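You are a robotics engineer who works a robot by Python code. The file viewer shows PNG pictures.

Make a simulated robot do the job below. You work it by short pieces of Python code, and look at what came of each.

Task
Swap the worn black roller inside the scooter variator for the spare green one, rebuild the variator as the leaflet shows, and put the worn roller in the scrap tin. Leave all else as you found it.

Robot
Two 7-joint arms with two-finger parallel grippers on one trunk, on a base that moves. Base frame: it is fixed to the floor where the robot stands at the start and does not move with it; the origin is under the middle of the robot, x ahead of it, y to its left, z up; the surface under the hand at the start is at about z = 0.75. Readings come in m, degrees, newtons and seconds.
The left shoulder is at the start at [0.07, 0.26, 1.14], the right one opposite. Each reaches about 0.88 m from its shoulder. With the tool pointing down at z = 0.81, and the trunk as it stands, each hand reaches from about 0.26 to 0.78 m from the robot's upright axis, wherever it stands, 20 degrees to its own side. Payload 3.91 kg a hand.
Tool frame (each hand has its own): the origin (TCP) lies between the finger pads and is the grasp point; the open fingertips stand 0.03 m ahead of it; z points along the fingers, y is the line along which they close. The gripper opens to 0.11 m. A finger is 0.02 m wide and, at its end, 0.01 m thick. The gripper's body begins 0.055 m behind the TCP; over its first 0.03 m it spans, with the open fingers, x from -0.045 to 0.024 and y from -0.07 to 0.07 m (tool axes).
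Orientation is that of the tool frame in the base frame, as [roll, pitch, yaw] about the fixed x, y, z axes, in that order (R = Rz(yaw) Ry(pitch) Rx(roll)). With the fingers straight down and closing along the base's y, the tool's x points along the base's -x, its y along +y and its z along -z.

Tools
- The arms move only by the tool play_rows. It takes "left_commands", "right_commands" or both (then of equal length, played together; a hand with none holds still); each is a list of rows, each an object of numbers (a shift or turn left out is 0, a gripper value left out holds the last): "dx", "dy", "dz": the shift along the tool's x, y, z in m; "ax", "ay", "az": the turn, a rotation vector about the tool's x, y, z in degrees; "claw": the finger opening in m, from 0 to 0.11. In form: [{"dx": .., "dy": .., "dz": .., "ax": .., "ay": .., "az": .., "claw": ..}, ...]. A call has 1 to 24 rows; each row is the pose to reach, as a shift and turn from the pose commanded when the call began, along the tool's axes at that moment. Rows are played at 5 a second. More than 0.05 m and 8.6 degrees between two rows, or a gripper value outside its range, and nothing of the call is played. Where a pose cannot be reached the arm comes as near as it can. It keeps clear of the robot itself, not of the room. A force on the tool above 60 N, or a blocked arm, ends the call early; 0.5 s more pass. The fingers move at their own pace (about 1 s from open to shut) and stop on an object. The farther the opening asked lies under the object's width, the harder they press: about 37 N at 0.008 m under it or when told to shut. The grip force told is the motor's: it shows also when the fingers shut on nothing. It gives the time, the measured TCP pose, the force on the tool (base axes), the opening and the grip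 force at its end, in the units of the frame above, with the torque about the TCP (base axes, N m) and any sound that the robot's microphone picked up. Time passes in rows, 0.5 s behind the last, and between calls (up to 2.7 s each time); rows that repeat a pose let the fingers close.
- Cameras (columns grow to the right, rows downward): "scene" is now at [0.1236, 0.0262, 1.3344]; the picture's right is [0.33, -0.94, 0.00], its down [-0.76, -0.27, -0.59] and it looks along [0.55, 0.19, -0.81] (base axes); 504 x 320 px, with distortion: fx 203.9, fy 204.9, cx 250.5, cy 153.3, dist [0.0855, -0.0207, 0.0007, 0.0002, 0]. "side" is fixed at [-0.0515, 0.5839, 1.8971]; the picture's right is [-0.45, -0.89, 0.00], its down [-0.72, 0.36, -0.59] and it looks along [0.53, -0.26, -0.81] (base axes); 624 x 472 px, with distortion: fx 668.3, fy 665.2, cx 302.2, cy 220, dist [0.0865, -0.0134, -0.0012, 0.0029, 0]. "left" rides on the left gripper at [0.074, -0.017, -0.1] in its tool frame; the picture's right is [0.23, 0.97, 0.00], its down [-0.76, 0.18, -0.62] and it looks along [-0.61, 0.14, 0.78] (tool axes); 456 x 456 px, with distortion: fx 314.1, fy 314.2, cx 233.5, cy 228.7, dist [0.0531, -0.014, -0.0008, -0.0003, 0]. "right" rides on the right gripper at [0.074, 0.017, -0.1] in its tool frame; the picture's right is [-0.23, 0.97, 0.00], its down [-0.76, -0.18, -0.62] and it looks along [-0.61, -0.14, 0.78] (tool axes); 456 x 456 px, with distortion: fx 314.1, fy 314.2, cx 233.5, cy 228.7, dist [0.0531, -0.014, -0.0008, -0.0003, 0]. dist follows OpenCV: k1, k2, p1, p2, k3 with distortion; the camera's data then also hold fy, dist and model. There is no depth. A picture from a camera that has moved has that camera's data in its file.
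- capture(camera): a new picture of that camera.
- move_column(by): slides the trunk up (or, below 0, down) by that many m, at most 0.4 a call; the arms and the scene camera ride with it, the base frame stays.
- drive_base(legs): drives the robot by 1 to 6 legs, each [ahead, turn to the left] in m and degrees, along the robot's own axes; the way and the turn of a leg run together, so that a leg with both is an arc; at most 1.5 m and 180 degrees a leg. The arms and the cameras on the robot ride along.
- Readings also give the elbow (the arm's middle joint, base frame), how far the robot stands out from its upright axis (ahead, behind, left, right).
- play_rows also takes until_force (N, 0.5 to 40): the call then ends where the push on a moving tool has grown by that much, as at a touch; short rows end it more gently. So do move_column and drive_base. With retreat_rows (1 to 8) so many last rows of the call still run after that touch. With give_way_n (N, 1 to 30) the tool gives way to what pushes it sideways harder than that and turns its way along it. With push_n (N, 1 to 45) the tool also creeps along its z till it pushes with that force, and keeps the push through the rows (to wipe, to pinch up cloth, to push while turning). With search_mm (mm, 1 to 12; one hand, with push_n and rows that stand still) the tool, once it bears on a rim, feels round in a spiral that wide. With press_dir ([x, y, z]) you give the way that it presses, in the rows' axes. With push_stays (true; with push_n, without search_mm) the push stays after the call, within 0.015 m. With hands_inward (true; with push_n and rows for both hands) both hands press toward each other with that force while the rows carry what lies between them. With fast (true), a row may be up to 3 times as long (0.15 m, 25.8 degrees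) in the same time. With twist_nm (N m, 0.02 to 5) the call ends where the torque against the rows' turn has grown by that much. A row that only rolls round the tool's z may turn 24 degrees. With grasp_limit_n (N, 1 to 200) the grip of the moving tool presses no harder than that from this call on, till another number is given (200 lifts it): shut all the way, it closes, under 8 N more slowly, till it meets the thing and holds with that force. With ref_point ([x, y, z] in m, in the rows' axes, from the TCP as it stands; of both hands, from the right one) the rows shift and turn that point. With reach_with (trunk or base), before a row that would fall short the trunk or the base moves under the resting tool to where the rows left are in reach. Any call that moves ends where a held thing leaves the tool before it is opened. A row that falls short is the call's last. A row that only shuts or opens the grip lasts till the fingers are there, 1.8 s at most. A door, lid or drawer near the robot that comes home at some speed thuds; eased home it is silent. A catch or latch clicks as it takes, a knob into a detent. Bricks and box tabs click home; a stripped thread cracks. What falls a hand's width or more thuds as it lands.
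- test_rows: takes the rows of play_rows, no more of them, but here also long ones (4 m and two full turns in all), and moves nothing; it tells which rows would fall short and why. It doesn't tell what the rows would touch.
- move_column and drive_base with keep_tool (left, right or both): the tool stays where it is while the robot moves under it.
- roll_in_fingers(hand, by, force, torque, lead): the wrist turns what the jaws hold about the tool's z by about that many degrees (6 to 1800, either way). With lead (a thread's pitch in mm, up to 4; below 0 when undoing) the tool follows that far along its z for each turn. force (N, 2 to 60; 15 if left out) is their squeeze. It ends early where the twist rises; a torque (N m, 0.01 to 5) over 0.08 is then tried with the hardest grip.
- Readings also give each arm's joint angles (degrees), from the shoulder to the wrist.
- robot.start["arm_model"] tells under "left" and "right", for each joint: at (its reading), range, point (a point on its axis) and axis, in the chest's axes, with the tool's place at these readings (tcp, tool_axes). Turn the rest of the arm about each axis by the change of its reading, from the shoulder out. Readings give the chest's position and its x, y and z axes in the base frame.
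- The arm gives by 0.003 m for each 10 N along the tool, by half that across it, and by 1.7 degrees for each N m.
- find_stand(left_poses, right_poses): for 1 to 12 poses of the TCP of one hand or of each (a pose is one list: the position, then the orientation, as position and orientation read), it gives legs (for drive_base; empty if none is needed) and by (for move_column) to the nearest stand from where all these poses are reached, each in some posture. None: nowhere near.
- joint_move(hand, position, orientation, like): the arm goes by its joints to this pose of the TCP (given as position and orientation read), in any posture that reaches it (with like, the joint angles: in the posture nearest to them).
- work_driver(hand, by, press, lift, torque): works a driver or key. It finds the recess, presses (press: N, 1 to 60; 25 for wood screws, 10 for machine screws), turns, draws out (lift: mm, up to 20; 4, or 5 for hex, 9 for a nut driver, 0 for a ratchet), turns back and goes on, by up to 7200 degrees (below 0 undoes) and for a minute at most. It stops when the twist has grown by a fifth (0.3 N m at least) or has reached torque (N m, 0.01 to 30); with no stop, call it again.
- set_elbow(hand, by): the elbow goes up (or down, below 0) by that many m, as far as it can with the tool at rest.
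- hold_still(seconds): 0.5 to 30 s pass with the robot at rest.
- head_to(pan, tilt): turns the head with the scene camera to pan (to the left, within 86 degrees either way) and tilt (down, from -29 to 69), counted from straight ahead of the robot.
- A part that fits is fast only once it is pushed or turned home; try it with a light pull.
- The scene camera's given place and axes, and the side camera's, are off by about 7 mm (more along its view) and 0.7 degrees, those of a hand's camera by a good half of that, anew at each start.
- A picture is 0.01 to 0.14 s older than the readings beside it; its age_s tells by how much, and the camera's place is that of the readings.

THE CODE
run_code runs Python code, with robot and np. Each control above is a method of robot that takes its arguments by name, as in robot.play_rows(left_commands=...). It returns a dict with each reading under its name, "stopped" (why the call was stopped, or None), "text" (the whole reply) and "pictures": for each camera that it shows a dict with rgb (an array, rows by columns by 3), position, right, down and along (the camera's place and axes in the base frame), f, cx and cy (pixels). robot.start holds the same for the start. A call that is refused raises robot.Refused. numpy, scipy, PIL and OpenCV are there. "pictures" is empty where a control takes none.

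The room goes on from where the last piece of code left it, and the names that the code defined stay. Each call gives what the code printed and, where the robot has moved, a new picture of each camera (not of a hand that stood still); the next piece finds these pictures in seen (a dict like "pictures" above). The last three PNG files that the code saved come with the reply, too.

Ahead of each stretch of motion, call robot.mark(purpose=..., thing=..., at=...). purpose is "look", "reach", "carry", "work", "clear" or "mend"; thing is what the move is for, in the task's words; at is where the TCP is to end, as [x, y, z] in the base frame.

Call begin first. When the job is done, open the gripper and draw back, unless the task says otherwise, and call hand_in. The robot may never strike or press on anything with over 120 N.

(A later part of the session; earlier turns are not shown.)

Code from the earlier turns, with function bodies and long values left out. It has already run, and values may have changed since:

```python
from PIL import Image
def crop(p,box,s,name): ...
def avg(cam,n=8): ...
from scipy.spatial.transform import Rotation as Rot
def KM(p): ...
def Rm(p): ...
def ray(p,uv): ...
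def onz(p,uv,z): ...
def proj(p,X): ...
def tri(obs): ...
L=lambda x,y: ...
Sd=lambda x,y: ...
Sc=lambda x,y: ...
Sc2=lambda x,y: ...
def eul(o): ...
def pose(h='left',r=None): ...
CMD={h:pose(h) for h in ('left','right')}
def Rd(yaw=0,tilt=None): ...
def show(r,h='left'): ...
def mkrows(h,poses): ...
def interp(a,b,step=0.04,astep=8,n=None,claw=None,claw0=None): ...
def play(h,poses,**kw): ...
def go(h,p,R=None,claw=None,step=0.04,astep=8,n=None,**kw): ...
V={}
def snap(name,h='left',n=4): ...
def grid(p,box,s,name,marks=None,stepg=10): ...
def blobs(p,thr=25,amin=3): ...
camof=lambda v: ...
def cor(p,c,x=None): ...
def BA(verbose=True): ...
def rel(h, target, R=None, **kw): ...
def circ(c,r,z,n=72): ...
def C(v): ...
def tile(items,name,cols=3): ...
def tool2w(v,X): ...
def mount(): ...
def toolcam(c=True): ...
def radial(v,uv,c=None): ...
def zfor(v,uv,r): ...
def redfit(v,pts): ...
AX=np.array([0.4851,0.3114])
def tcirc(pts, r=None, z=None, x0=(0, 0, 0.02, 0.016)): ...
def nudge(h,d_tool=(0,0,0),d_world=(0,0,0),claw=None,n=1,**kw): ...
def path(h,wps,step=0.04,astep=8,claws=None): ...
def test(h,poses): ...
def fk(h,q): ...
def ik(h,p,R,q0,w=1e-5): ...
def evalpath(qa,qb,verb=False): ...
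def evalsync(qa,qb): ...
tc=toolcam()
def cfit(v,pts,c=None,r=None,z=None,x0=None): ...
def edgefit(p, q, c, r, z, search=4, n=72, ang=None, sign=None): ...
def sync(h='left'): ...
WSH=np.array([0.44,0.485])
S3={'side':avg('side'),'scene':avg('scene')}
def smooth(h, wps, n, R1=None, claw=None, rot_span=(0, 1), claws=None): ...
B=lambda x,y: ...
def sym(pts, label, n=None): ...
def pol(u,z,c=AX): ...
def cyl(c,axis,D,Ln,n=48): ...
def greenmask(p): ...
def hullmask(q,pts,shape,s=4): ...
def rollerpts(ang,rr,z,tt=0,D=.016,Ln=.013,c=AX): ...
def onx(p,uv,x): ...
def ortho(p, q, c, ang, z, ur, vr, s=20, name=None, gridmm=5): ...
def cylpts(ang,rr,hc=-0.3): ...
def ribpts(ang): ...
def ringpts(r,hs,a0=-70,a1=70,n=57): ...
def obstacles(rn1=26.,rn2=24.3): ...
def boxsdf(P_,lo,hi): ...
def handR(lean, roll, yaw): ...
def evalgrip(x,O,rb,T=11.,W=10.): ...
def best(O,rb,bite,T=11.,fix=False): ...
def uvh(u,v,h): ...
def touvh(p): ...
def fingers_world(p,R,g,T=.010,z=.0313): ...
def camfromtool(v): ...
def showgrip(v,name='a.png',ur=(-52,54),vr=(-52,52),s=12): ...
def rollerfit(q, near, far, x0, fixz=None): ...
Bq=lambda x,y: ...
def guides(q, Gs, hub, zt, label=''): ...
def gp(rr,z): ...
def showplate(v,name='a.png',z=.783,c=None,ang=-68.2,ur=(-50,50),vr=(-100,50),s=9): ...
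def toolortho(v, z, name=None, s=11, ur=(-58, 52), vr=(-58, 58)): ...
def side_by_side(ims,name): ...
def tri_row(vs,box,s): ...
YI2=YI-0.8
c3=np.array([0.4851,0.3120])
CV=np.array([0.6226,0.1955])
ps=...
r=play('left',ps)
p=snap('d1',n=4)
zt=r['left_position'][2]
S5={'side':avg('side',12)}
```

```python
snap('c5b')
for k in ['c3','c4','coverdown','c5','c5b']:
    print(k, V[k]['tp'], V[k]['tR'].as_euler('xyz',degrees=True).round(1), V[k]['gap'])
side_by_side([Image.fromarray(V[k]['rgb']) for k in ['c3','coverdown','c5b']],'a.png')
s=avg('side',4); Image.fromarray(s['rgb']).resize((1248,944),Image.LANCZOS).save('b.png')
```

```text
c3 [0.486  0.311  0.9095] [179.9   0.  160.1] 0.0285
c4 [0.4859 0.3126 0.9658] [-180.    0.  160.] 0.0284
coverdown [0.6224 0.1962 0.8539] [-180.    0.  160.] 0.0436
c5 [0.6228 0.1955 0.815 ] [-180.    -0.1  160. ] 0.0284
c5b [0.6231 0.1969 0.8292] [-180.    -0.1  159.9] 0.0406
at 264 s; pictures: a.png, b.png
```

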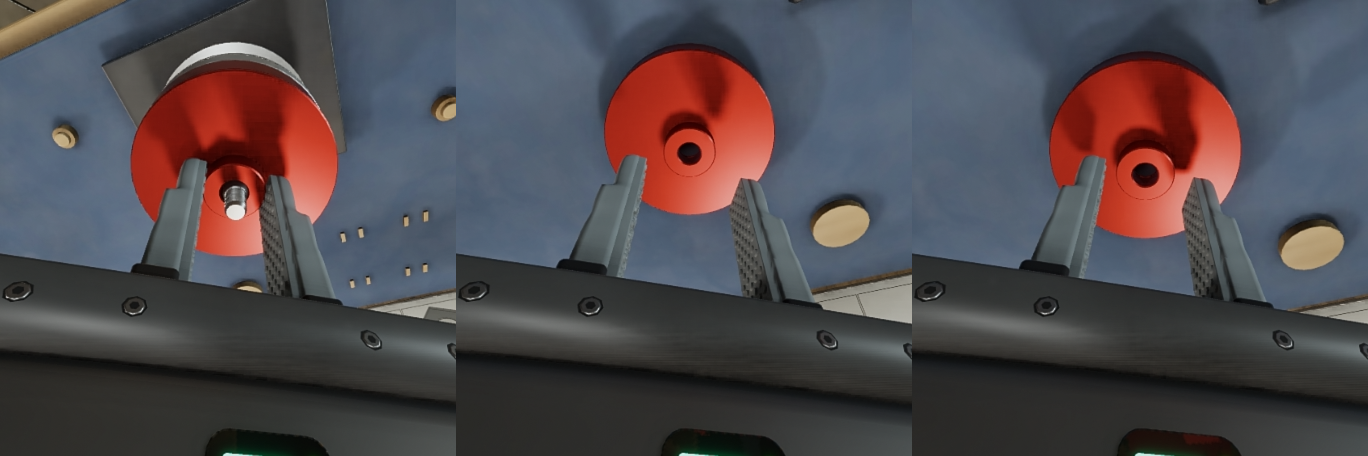

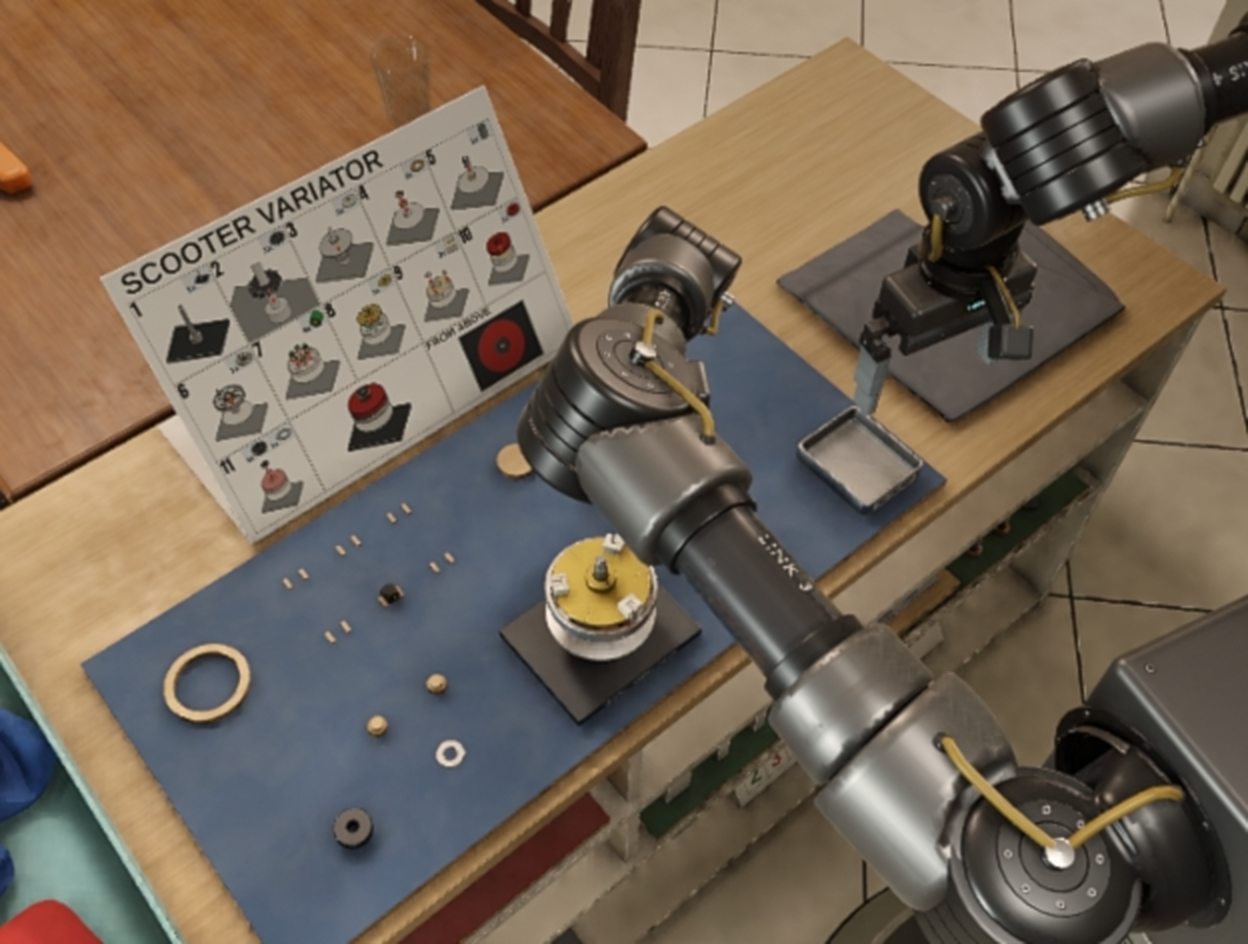

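```python
robot.mark(purpose='reach',thing='variator cover',at=[0.6226,0.1955,0.8148])
go('left',np.array([0.6226,0.1955,0.8148]),Rd(-20),claw=0.040,n=3,until_force=8)
print(pose('left')[0])
nudge('left',claw=0.0,n=1,grasp_limit_n=30)
snap('c6')
side_by_side([Image.fromarray(V[k]['rgb']).crop((120,50,350,280)).resize((690,690),Image.LANCZOS) for k in ['c5','c6']],'a.png')
```

```text
t 265.3 stop None | left [0.6216, 0.1963, 0.8177] [-180.0, -0.1, 159.8] F [0.0, -0.4, -0.4] T [-0.01, -0.01, -0.04] gap 0.0406 grip 0.1 J [96.9, 14.5, -120.4, 69.8, -65.1, 15.9, 126.8]
[0.6216 0.1963 0.8177]
t 266.1 stop None | left [0.6219, 0.1966, 0.8175] [-180.0, -0.1, 159.9] F [-0.6, 0.2, 0.7] T [-0.03, 0.0, 0.02] gap 0.0286 grip 27.9 J [96.8, 14.5, -120.4, 69.7, -65.1, 15.9, 126.7]
at 266 s; pictures: scene, left, side, a.png
```

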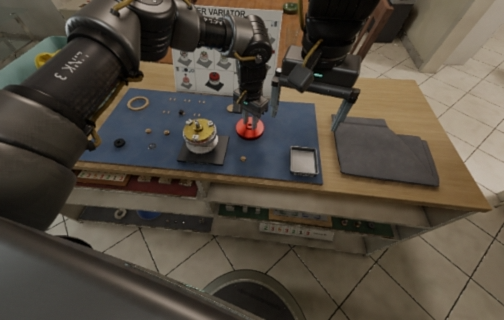

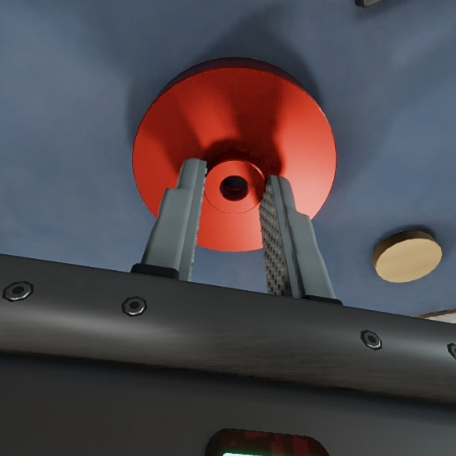

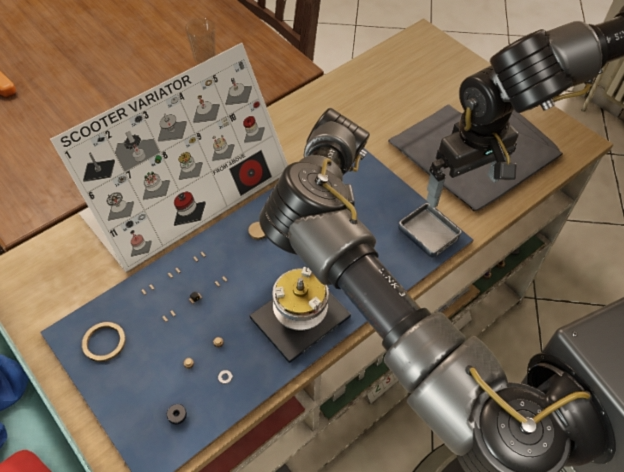

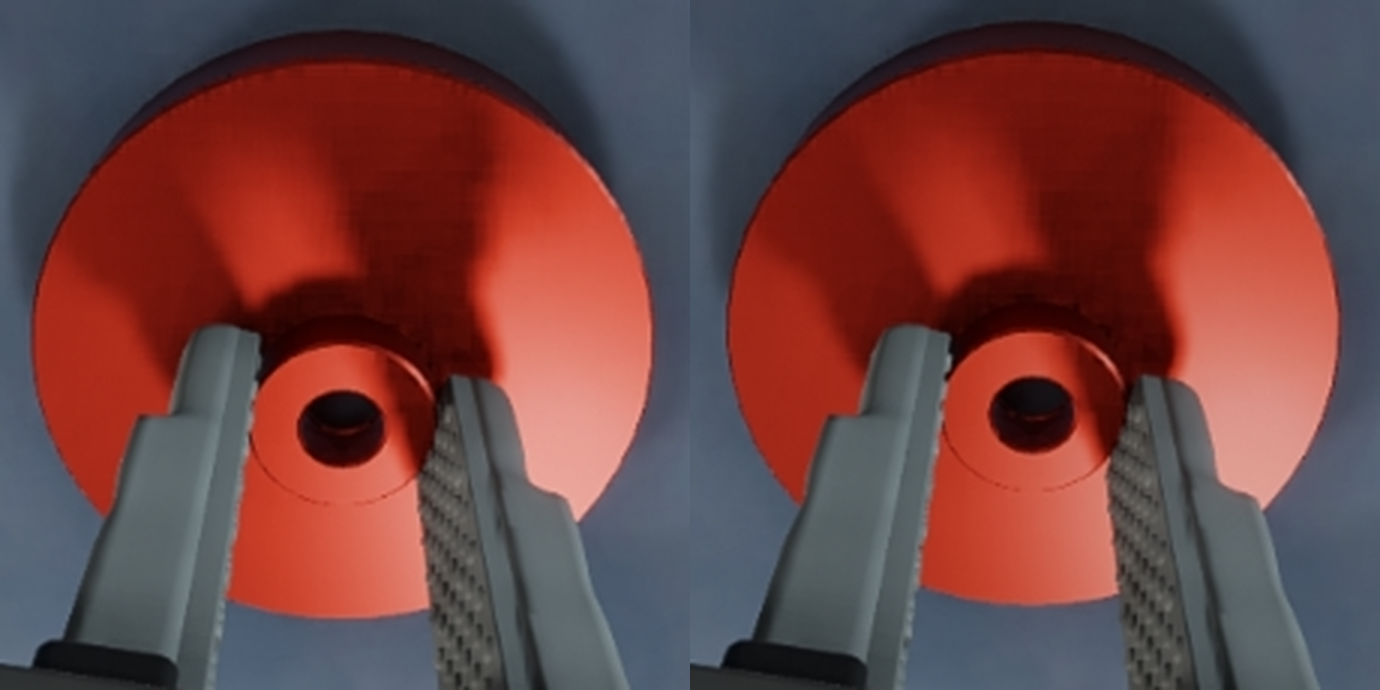

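```python
import cv2
from scipy.optimize import least_squares
def redmask(v):
    a=V[v]['rgb'].astype(float); return (a[...,0]-np.maximum(a[...,1],a[...,2]))
def rimpts(v,c,angs,r0=85,r1=120):
    from scipy.ndimage import map_coordinates
    m=redmask(v); out=[]
    for a in angs:
        rr=np.arange(r0,r1,0.1); x=c[0]+rr*np.cos(np.radians(a)); y=c[1]+rr*np.sin(np.radians(a))
        pr=map_coordinates(m,[y,x],order=1); g=np.gradient(pr); i=np.argmin(np.convolve(g,np.ones(9)/9,'same')); out.append((x[i],y[i]))
    return np.array(out)
angs=list(range(-170,-10,8))+[0,8,16,24,176,168,160,88,80,96,104]
res={}
for v in ['c3','c4','c5','c6']:
    pts=rimpts(v,(234,160),angs,80,115); res[v]=pts
    im=Image.fromarray(V[v]['rgb']).resize((912,912)); 
from PIL import ImageDraw
ims=[]
for v in ['c5','c6']:
    im=Image.fromarray(V[v]['rgb']).crop((120,40,350,270)).resize((690,690),Image.LANCZOS); d=ImageDraw.Draw(im)
    for x,y in res[v]: X=(x+0.5-120)*3;Y=(y+0.5-40)*3; d.ellipse((X-2,Y-2,X+2,Y+2),fill=(0,255,0))
    ims.append(im)
side_by_side(ims,'a.png')
```

```text
at 266 s; pictures: a.png
```

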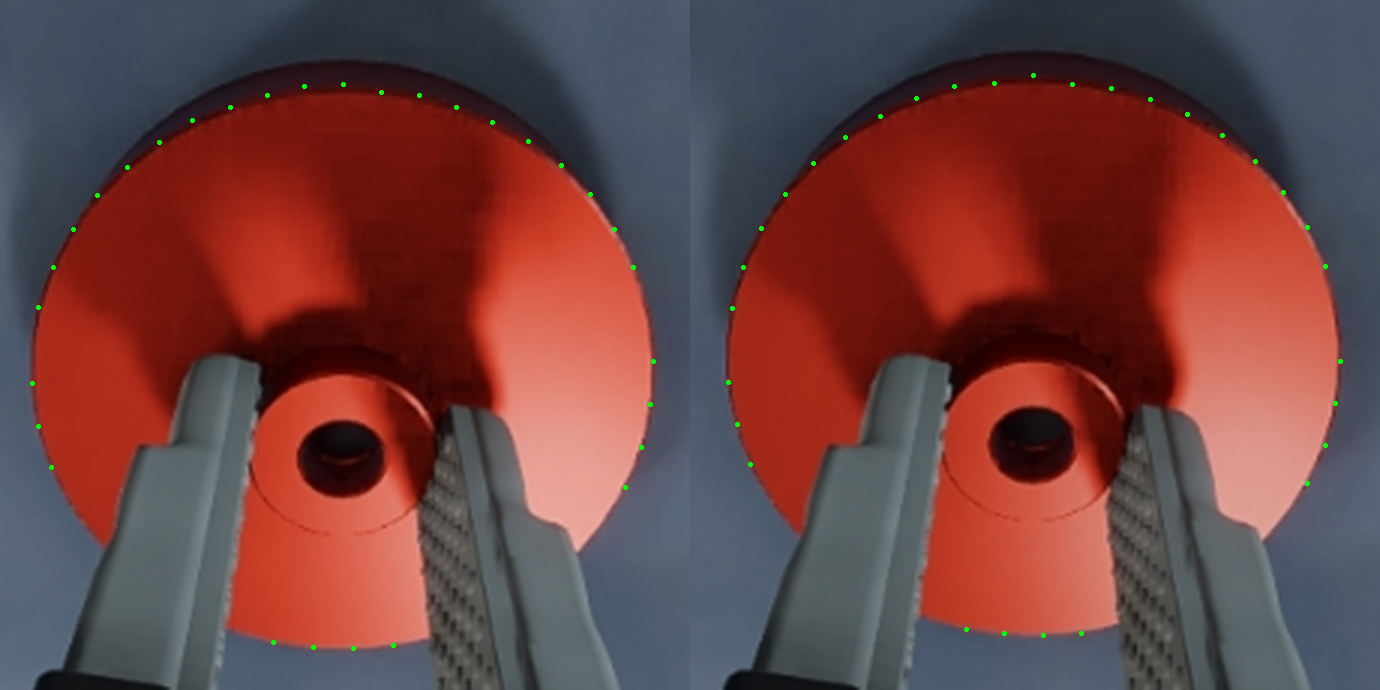

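```python
def fitrim(pts,r=None,z=None):
    def f(x):
        zz=x[2] if z is None else z; rr=x[2] if r is None else r
        Q=np.array([onz(tc,u,zz) for u in pts]); return (np.hypot(Q[:,0]-x[0],Q[:,1]-x[1])-rr)*1000
    s=least_squares(f,[0,0,0.035 if z is None else 0.05],loss='soft_l1',f_scale=0.3); return s.x*1000,np.std(s.fun)
for v in ['c3','c4','c5']: print(v,fitrim(res[v],z=0.0335))
r0=fitrim(res['c5'],z=0.0335)[0][2]/1000
for v in ['c3','c4','c5','c6']: print(v,fitrim(res[v],r=r0))
```

```text
c3 (array([-0.2195, -0.2081, 49.8912]), np.float64(0.18663765255667614))
c4 (array([-0.2332, -0.244 , 49.8619]), np.float64(0.18547617762734428))
c5 (array([-0.0084, -0.2938, 49.9809]), np.float64(0.1790357565933855))
c3 (array([-0.3564, -0.1762, 33.7426]), np.float64(0.1869728804867276))
c4 (array([-0.4152, -0.2017, 33.8228]), np.float64(0.1859279893353142))
c5 (array([-0.0076, -0.2939, 33.4977]), np.float64(0.17904887927170351))
c6 (array([ 0.4557, -0.2034, 36.7631]), np.float64(0.17572908086334518))
at 266 s; pictures: none, as the robot has not moved
```

```python
robot.mark(purpose='carry',thing='variator cover',at=[0.4858,0.3113,0.9125])
rows=smooth('left',[(0.6226,0.1955,0.86),(0.605,0.210,0.94),(0.55,0.257,0.980),(0.4858,0.3113,0.974)],14,Rd(-20))
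rows+= [(np.array([0.4858,0.3113,0.968]),Rd(-20),None),(np.array([0.4858,0.3113,0.964]),Rd(-20),None)]
play('left',rows)
snap('c7')
side_by_side([Image.fromarray(V[k]['rgb']).crop((60,0,400,300)).resize((680,600),Image.LANCZOS) for k in ['c4','c7']],'a.png')
print(fitrim(rimpts('c7',(234,160),angs,80,115),r=r0))
```

```text
t 269.8 stop None | left [0.4853, 0.3125, 0.966] [-180.0, -0.2, 159.9] F [0.5, -0.5, -1.0] T [0.01, 0.01, 0.01] gap 0.0286 grip 27.9 J [123.6, 40.6, -123.5, 113.5, -70.7, 18.8, 138.5]
(array([ 0.2364, -0.1565, 36.7956]), np.float64(0.17509646201256257))
at 270 s; pictures: scene, left, side, a.png
```

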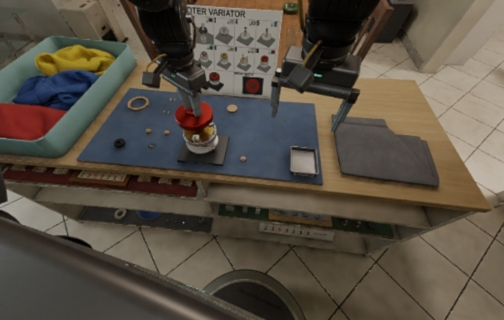

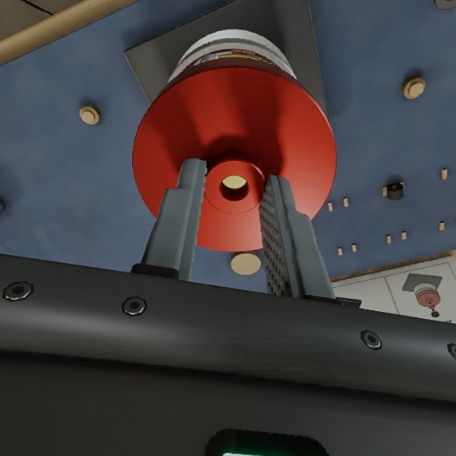

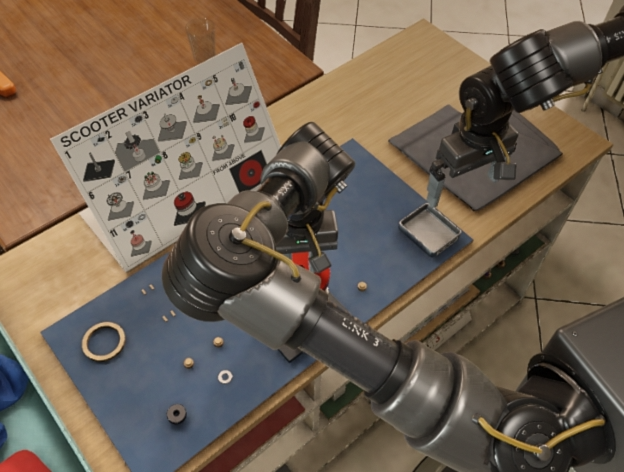

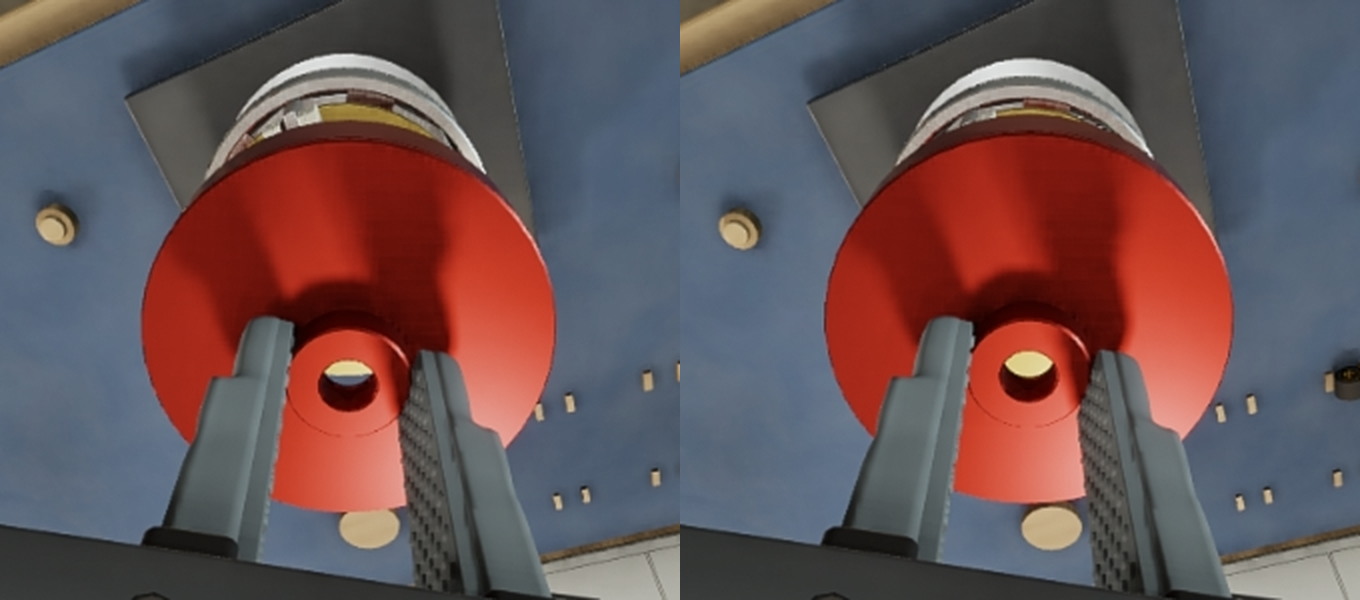

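```python
def relpose(va,vb,z=0.765,mask=None,show_=None):
    A=cv2.cvtColor(V[va]['rgb'],cv2.COLOR_RGB2GRAY);B=cv2.cvtColor(V[vb]['rgb'],cv2.COLOR_RGB2GRAY)
    pts=cv2.goodFeaturesToTrack(A,200,0.01,6,mask=mask,blockSize=5)
    q,st,err=cv2.calcOpticalFlowPyrLK(A,B,pts,None,winSize=(15,15),maxLevel=2)
    pb,st2,_=cv2.calcOpticalFlowPyrLK(B,A,q,None,winSize=(15,15),maxLevel=2)
    ok=(st[:,0]==1)&(np.linalg.norm(pb-pts,axis=2)[:,0]<0.3); pa=pts[ok,0]; q=q[ok,0]
    # points in tool frame of a
    zt=V[va]['tp'][2]-z
    X=np.array([onz(tc,u,zt) for u in pa])
    def f(x):
        Y=Rot.from_rotvec(x[3:]).inv().apply(X-x[:3]); return (proj(tc,Y)-q).ravel()
    s=least_squares(f,np.zeros(6),loss='soft_l1',f_scale=0.3)
    if show_:
        im=Image.fromarray(V[va]['rgb']).resize((912,912)); d=ImageDraw.Draw(im)
        for a,b in zip(pa,q): d.line((a[0]*2,a[1]*2,a[0]*2+(b[0]-a[0])*10,a[1]*2+(b[1]-a[1])*10),fill=(0,255,0))
        im.save(show_)
    return s.x[:3]*1000,np.degrees(s.x[3:]),np.median(np.abs(s.fun)),len(pa)
m=np.zeros((456,456),np.uint8); m[:250,:]=255; m[:270,330:]=255
cv2.circle(m,(234,155),112,0,-1); cv2.circle(m,(232,85),72,0,-1); m[150:,120:345]=0; m[:85,:110]=0; m[170:210,375:415]=0
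print(relpose('c4','c7',mask=m,show_='a.png'))
print(V['c4']['tR'].as_euler('xyz',degrees=True),V['c7']['tR'].as_euler('xyz',degrees=True))
```

```text
(array([ 1.0178, -0.52  , -0.4815]), array([0.0933, 0.0752, 0.3033]), np.float64(0.1322258158327898), 33)
[-180.    0.  160.] [180.   -0.2 159.9]
at 270 s; pictures: a.png
```

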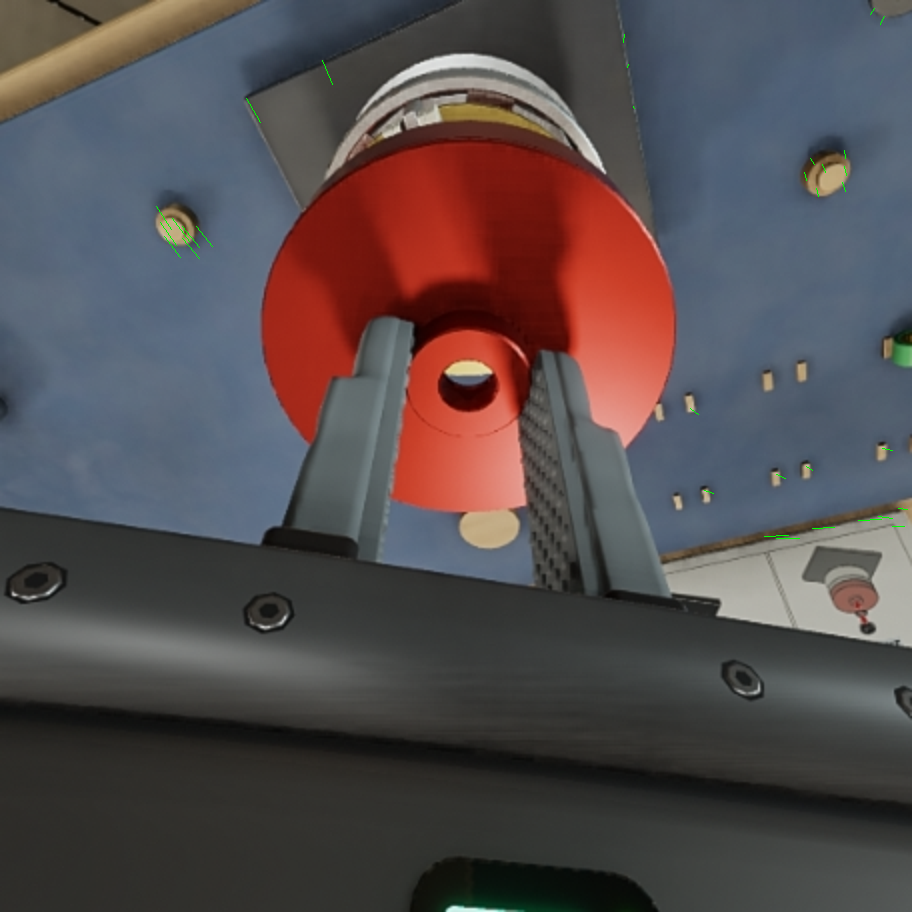

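```python
robot.mark(purpose='carry',thing='variator cover',at=[0.4863,0.311,0.9125])
xy=(0.4863,0.3110)
rows=[(np.array([*xy,z]),Rd(-20),None) for z in (0.958,0.952,0.947,0.943,0.939,0.935,0.930)]
play('left',rows,until_force=4)
snap('c8')
crop(V['c8'],(100,20,370,290),3,'a.png')
```

```text
t 271.7 stop None | left [0.4868, 0.3126, 0.9317] [-180.0, -0.1, 159.9] F [0.0, -0.3, -1.5] T [0.0, 0.0, 0.01] gap 0.0286 grip 28.2 J [119.1, 40.8, -124.0, 113.5, -68.7, 14.4, 138.7]
at 272 s; pictures: scene, left, side, a.png
```

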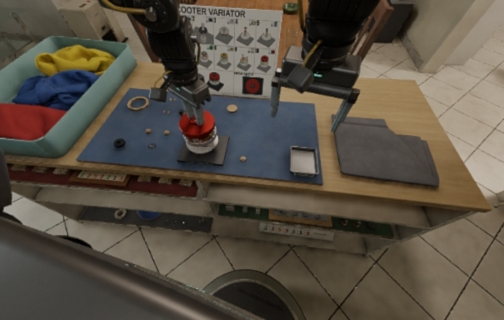

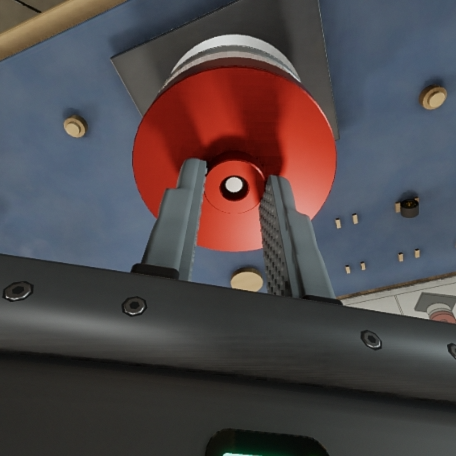

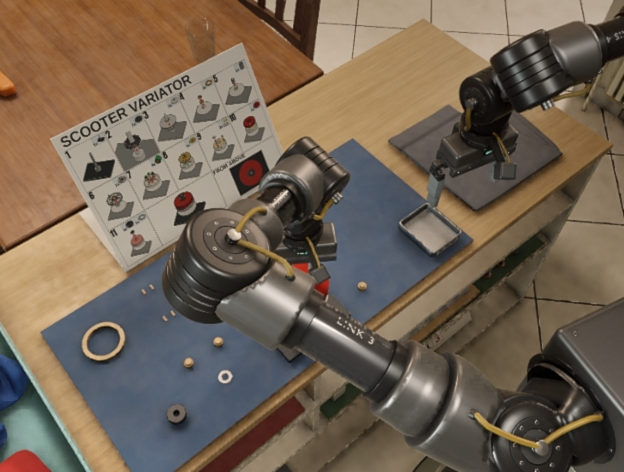

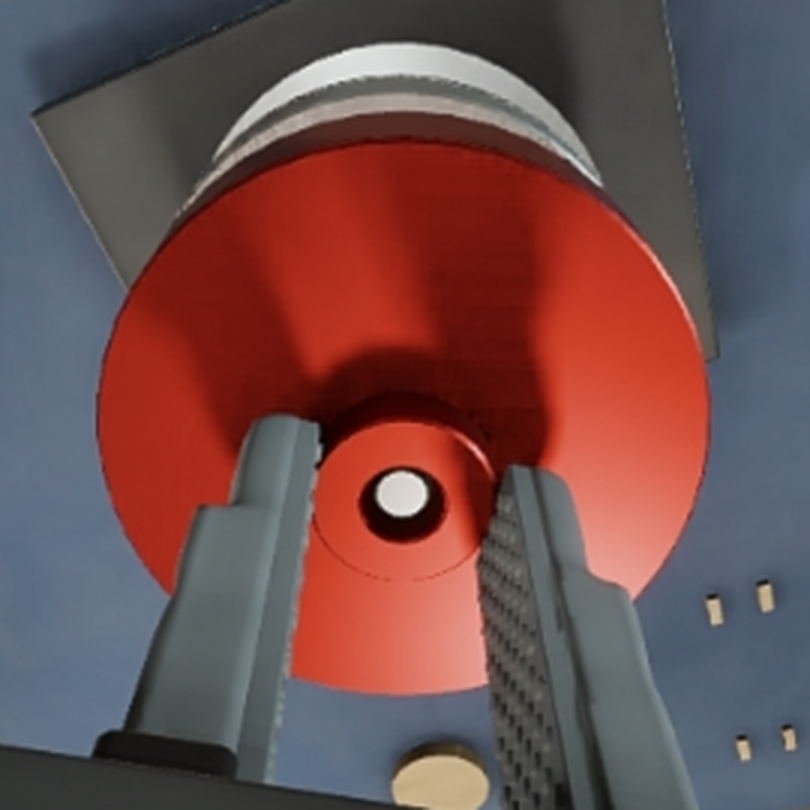

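```python
rows=[(np.array([*xy,z]),Rd(-20),None) for z in (0.925,0.920,0.917,0.915,0.9135,0.912,0.9105,0.909,0.908)]
play('left',rows,until_force=4)
snap('c9')
print(fitrim(rimpts('c9',(234,160),angs,80,115),r=r0))
side_by_side([Image.fromarray(V[k]['rgb']).crop((110,20,360,270)).resize((750,750),Image.LANCZOS) for k in ['c3','c9']],'a.png')
```

```text
t 273.9 stop stopped in row 8 (left hand): the force on the tool changed by as much as was asked; the commanded pose now lies on the row's line, as far along as the tool got | left [0.4865, 0.3123, 0.9132] [-180.0, -0.2, 159.8] F [0.1, 0.4, -1.0] T [-0.03, -0.06, 0.03] gap 0.0286 grip 27.7 J [116.7, 40.9, -124.1, 113.5, -67.8, 12.2, 138.8]
(array([ 0.2205, -0.1824, 36.8052]), np.float64(0.1730012911885882))
at 274 s; pictures: scene, left, side, a.png
```

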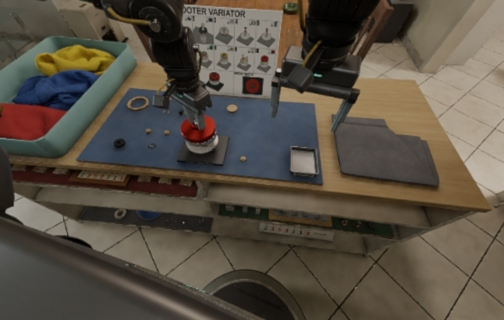

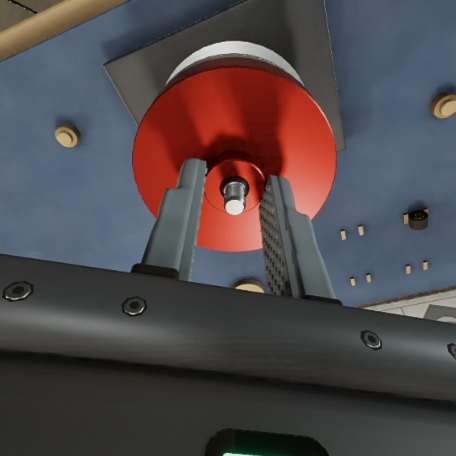

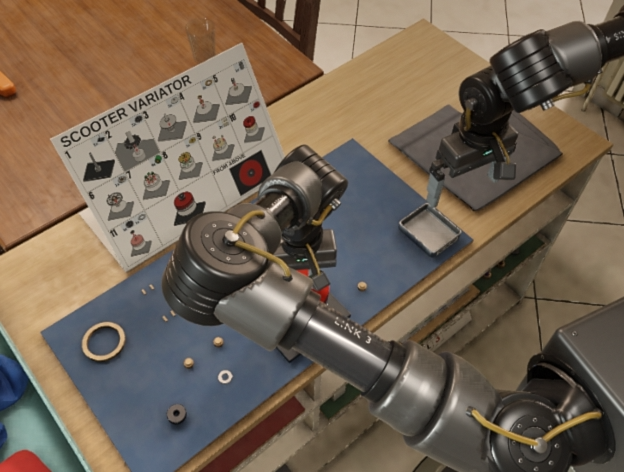

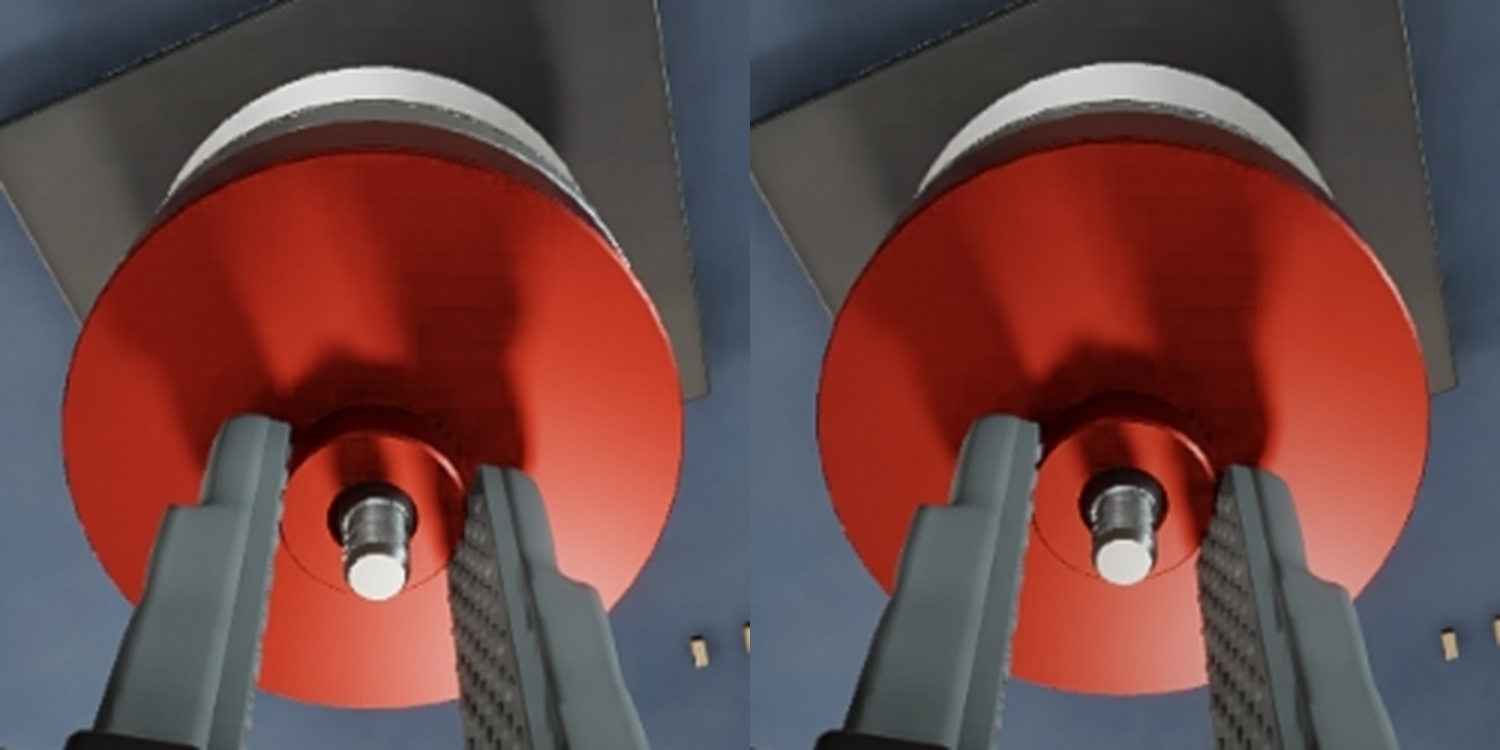

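```python
CMD['left']=(np.array([0.4863,0.3112,0.9125]),Rd(-20))
robot.mark(purpose='clear',thing='variator cover',at=[0.4863,0.3112,0.945])
play('left',[(CMD['left'][0],Rd(-20),0.038),(np.array([0.4863,0.3112,0.918]),Rd(-20),0.038),(np.array([0.4863,0.3112,0.932]),Rd(-20),0.038),(np.array([0.4863,0.3112,0.946]),Rd(-20),0.038)])
snap('c10')
for k in ['w7','w8','washerdown']: print(k,V[k]['tp'],V[k]['gap'])
print(WSH)
robot.mark(purpose='reach',thing='washer',at=[WSH[0],WSH[1],0.7935])
rows=smooth('left',[(0.480,0.335,0.953),(0.462,0.41,0.935),(0.444,0.472,0.875),(WSH[0],WSH[1],0.822)],12,Rd(-20),claw=0.034)
rows+=[(np.array([WSH[0],WSH[1],0.816]),Rd(-20),0.034),(np.array([WSH[0],WSH[1],0.812]),Rd(-20),0.034)]
play('left',rows)
snap('x1')
side_by_side([Image.fromarray(V[k]['rgb']).crop((130,60,340,270)).resize((630,630),Image.LANCZOS) for k in ['washerdown','x1']],'a.png')
crop(V['c10'],(110,20,360,270),3,'b.png')
```

```text
t 275.4 stop None | left [0.4847, 0.3105, 0.9473] [-180.0, -0.1, 159.8] F [-0.6, -0.6, 0.3] T [0.01, 0.0, 0.02] gap 0.0378 grip 0.0 J [120.2, 40.9, -122.3, 113.8, -70.5, 15.9, 139.1]
w7 [0.4864 0.3124 0.9387] 0.0228
w8 [0.4395 0.4849 0.793 ] 0.0228
washerdown [0.4381 0.4849 0.826 ] 0.0396
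[0.44  0.485]
t 278.7 stop None | left [0.4402, 0.4857, 0.8129] [-180.0, 0.0, 159.8] F [0.0, -0.6, -0.5] T [-0.01, -0.03, 0.01] gap 0.0339 grip 0.0 J [106.3, 64.9, -126.4, 105.4, -67.5, 1.1, 108.3]
at 279 s; pictures: scene, left, side, a.png, b.png
```

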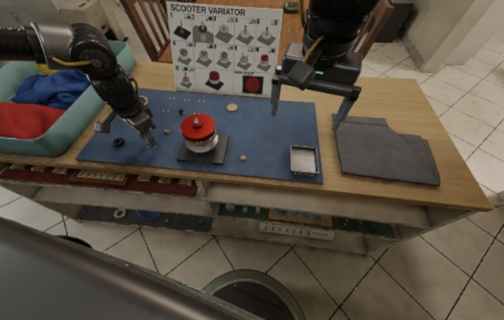

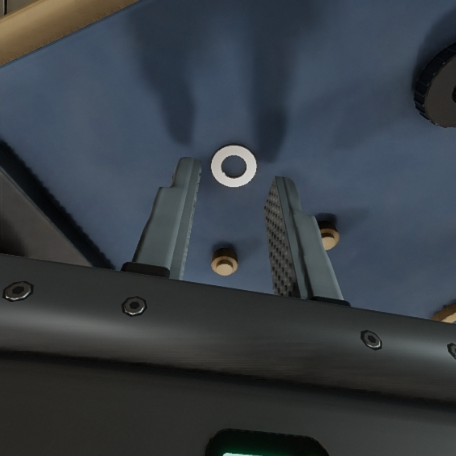

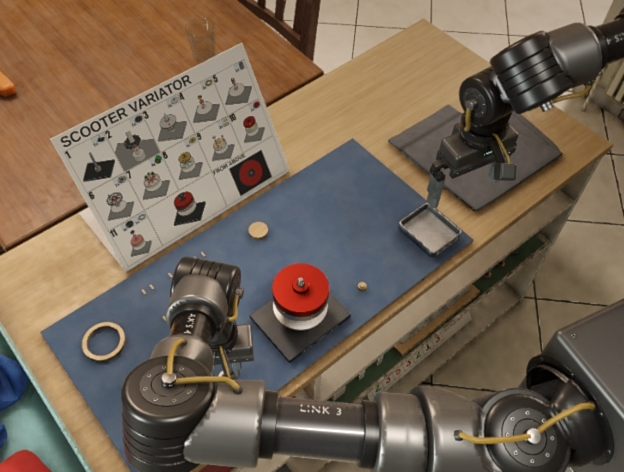

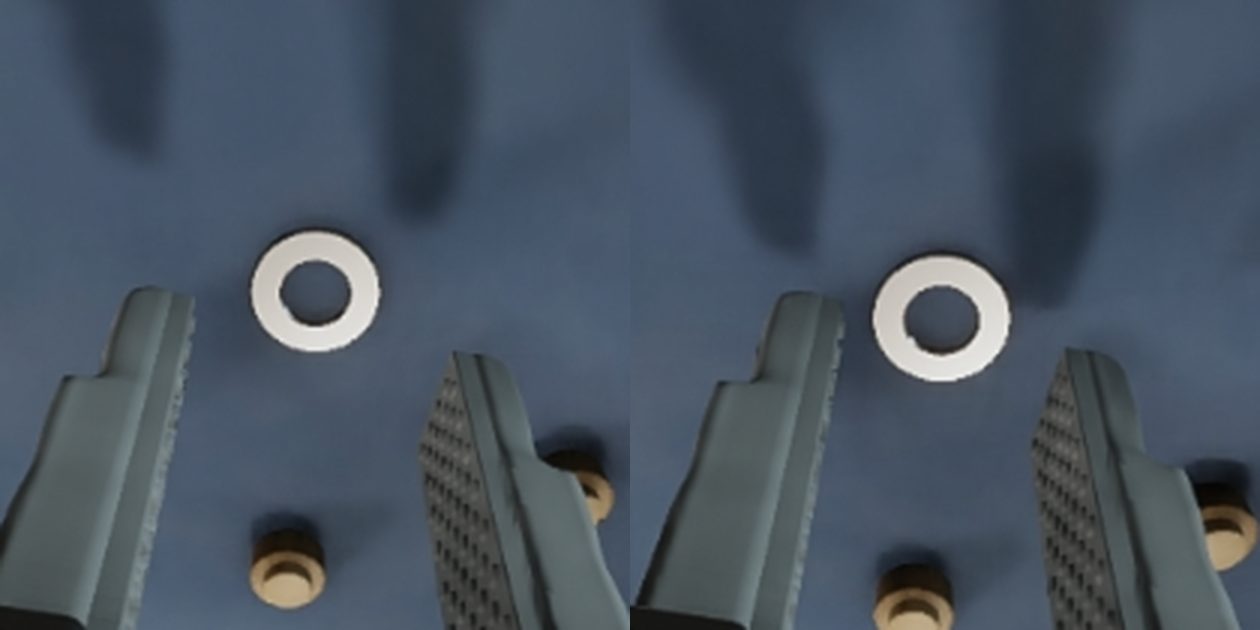

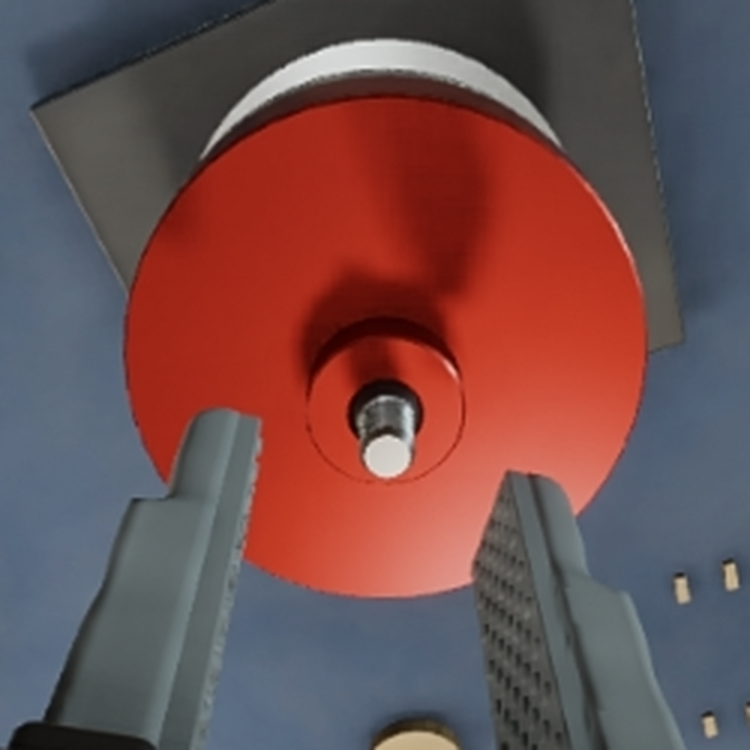

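```python
def washer_c(v,z=None,c=(233.5,170),thr=165):
    a=V[v]['rgb'].astype(np.float32); g=cv2.resize(a[...,0],None,fx=4,fy=4,interpolation=cv2.INTER_CUBIC)
    b=(g>thr).astype(np.uint8); cs,h=cv2.findContours(b,cv2.RETR_CCOMP,cv2.CHAIN_APPROX_NONE); out=[]
    for k in cs:
        k=(k[:,0]+0.5)/4-0.5
        if len(k)>150 and np.linalg.norm(k.mean(0)-c)<25: out.append(k)
    return sorted(out,key=len)[::-1]
for v,c in [('x1',(233,166)),('w8',(233,186)),('w7',(233,186)),('washerdown',(235,157))]:
    o=washer_c(v,c=c); zt=V[v]['tp'][2]-0.7638 if v!='w7' else 0.0292
    print(v,[ (fitrim(k[::6],z=zt)[0].round(2),round(fitrim(k[::6],z=zt)[1],2)) for k in o])
crop(V['x1'],(200,135,270,200),10,'a.png')
```

```text
x1 [(array([-0.04, -0.52, 11.91]), np.float64(0.08)), (array([ 0.1 , -0.61,  6.92]), np.float64(0.11))]
w8 [(array([-0.38, -0.57, 11.81]), np.float64(0.89)), (array([-0.27, -0.48,  6.86]), np.float64(0.05))]
w7 [(array([-8.61, -0.27, 15.3 ]), np.float64(3.06)), (array([-0.87, -0.48,  6.07]), np.float64(1.39))]
washerdown [(array([-0.96,  0.49, 11.87]), np.float64(0.06)), (array([-0.83,  0.44,  6.93]), np.float64(0.11))]
at 279 s; pictures: a.png
```

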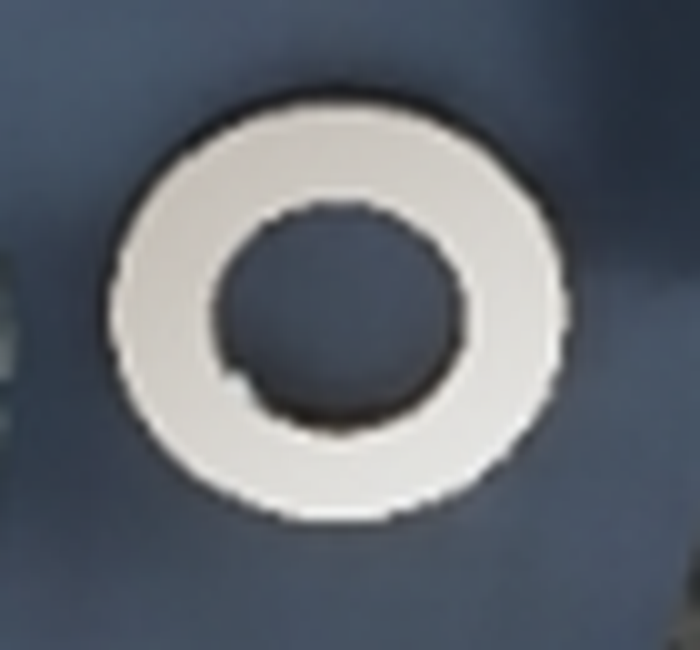

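```python
xy=(0.4399,0.4852)
rows=[(np.array([*xy,z]),Rd(-20),0.031) for z in (0.806,0.800,0.7965,0.7945,0.7932,0.7922,0.7912)]
play('left',rows,until_force=2.5)
snap('x2'); crop(V['x2'],(160,120,310,250),6,'a.png')
```

```text
t 281.2 stop stopped in row 7 (left hand): the force on the tool changed by as much as was asked; the commanded pose now lies on the row's line, as far along as the tool got | left [0.4401, 0.4848, 0.7922] [-180.0, -0.1, 159.8] F [-1.0, 0.7, 0.6] T [0.0, -0.03, 0.03] gap 0.0308 grip 0.0 J [101.3, 64.8, -123.8, 103.9, -66.0, -0.8, 107.4]
at 281 s; pictures: scene, left, side, a.png
```

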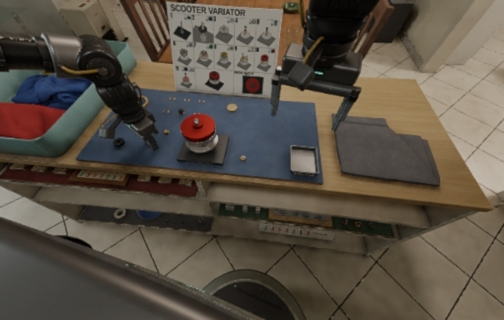

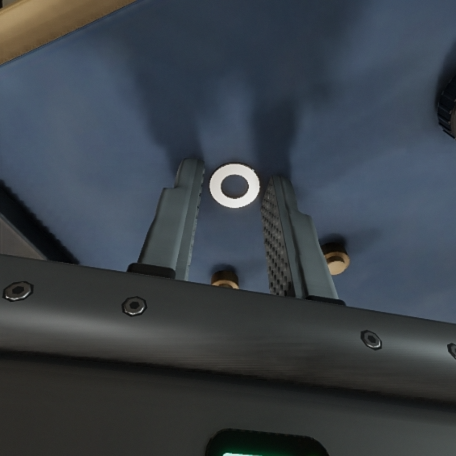

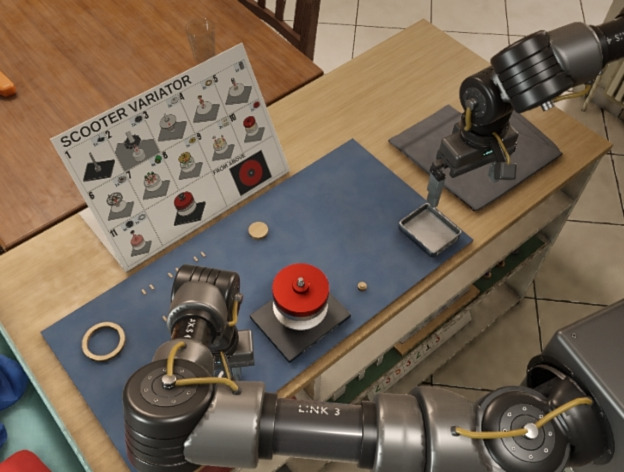

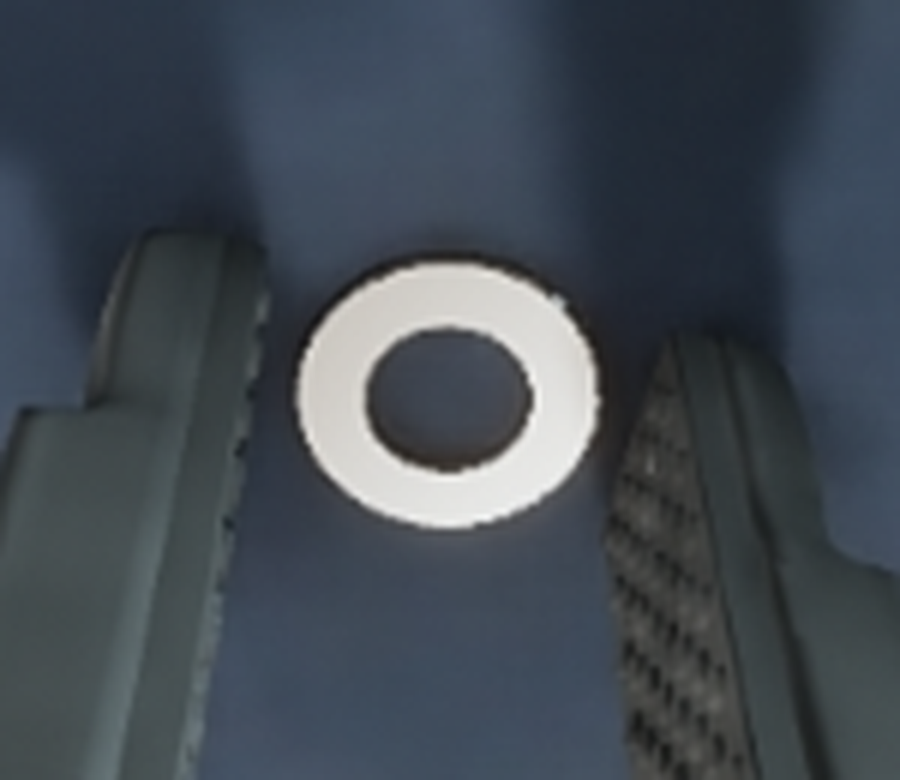

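```python
CMD['left']=(np.array([0.4401,0.4849,0.7922]),Rd(-20))
nudge('left',claw=0.0,n=1,grasp_limit_n=12)
snap('x3')
o=washer_c('x3',c=(233,186)); print([ (fitrim(k[::6],z=0.0292)[0].round(2),round(fitrim(k[::6],z=0.0292)[1],2)) for k in o])
side_by_side([Image.fromarray(V[k]['rgb']).crop((170,130,300,240)).resize((650,550),Image.LANCZOS) for k in ['w8','x3']],'a.png')
```

```text
t 282.3 stop None | left [0.4394, 0.4847, 0.7921] [-180.0, 0.0, 159.8] F [-0.4, 0.0, 1.4] T [0.0, -0.03, 0.02] gap 0.0226 grip 11.4 J [101.3, 64.9, -123.7, 104.1, -66.0, -0.9, 107.4]
[(array([-0.74, -0.56, 11.79]), np.float64(0.9)), (array([-0.55, -0.47,  6.89]), np.float64(0.07))]
at 282 s; pictures: scene, left, side, a.png
```

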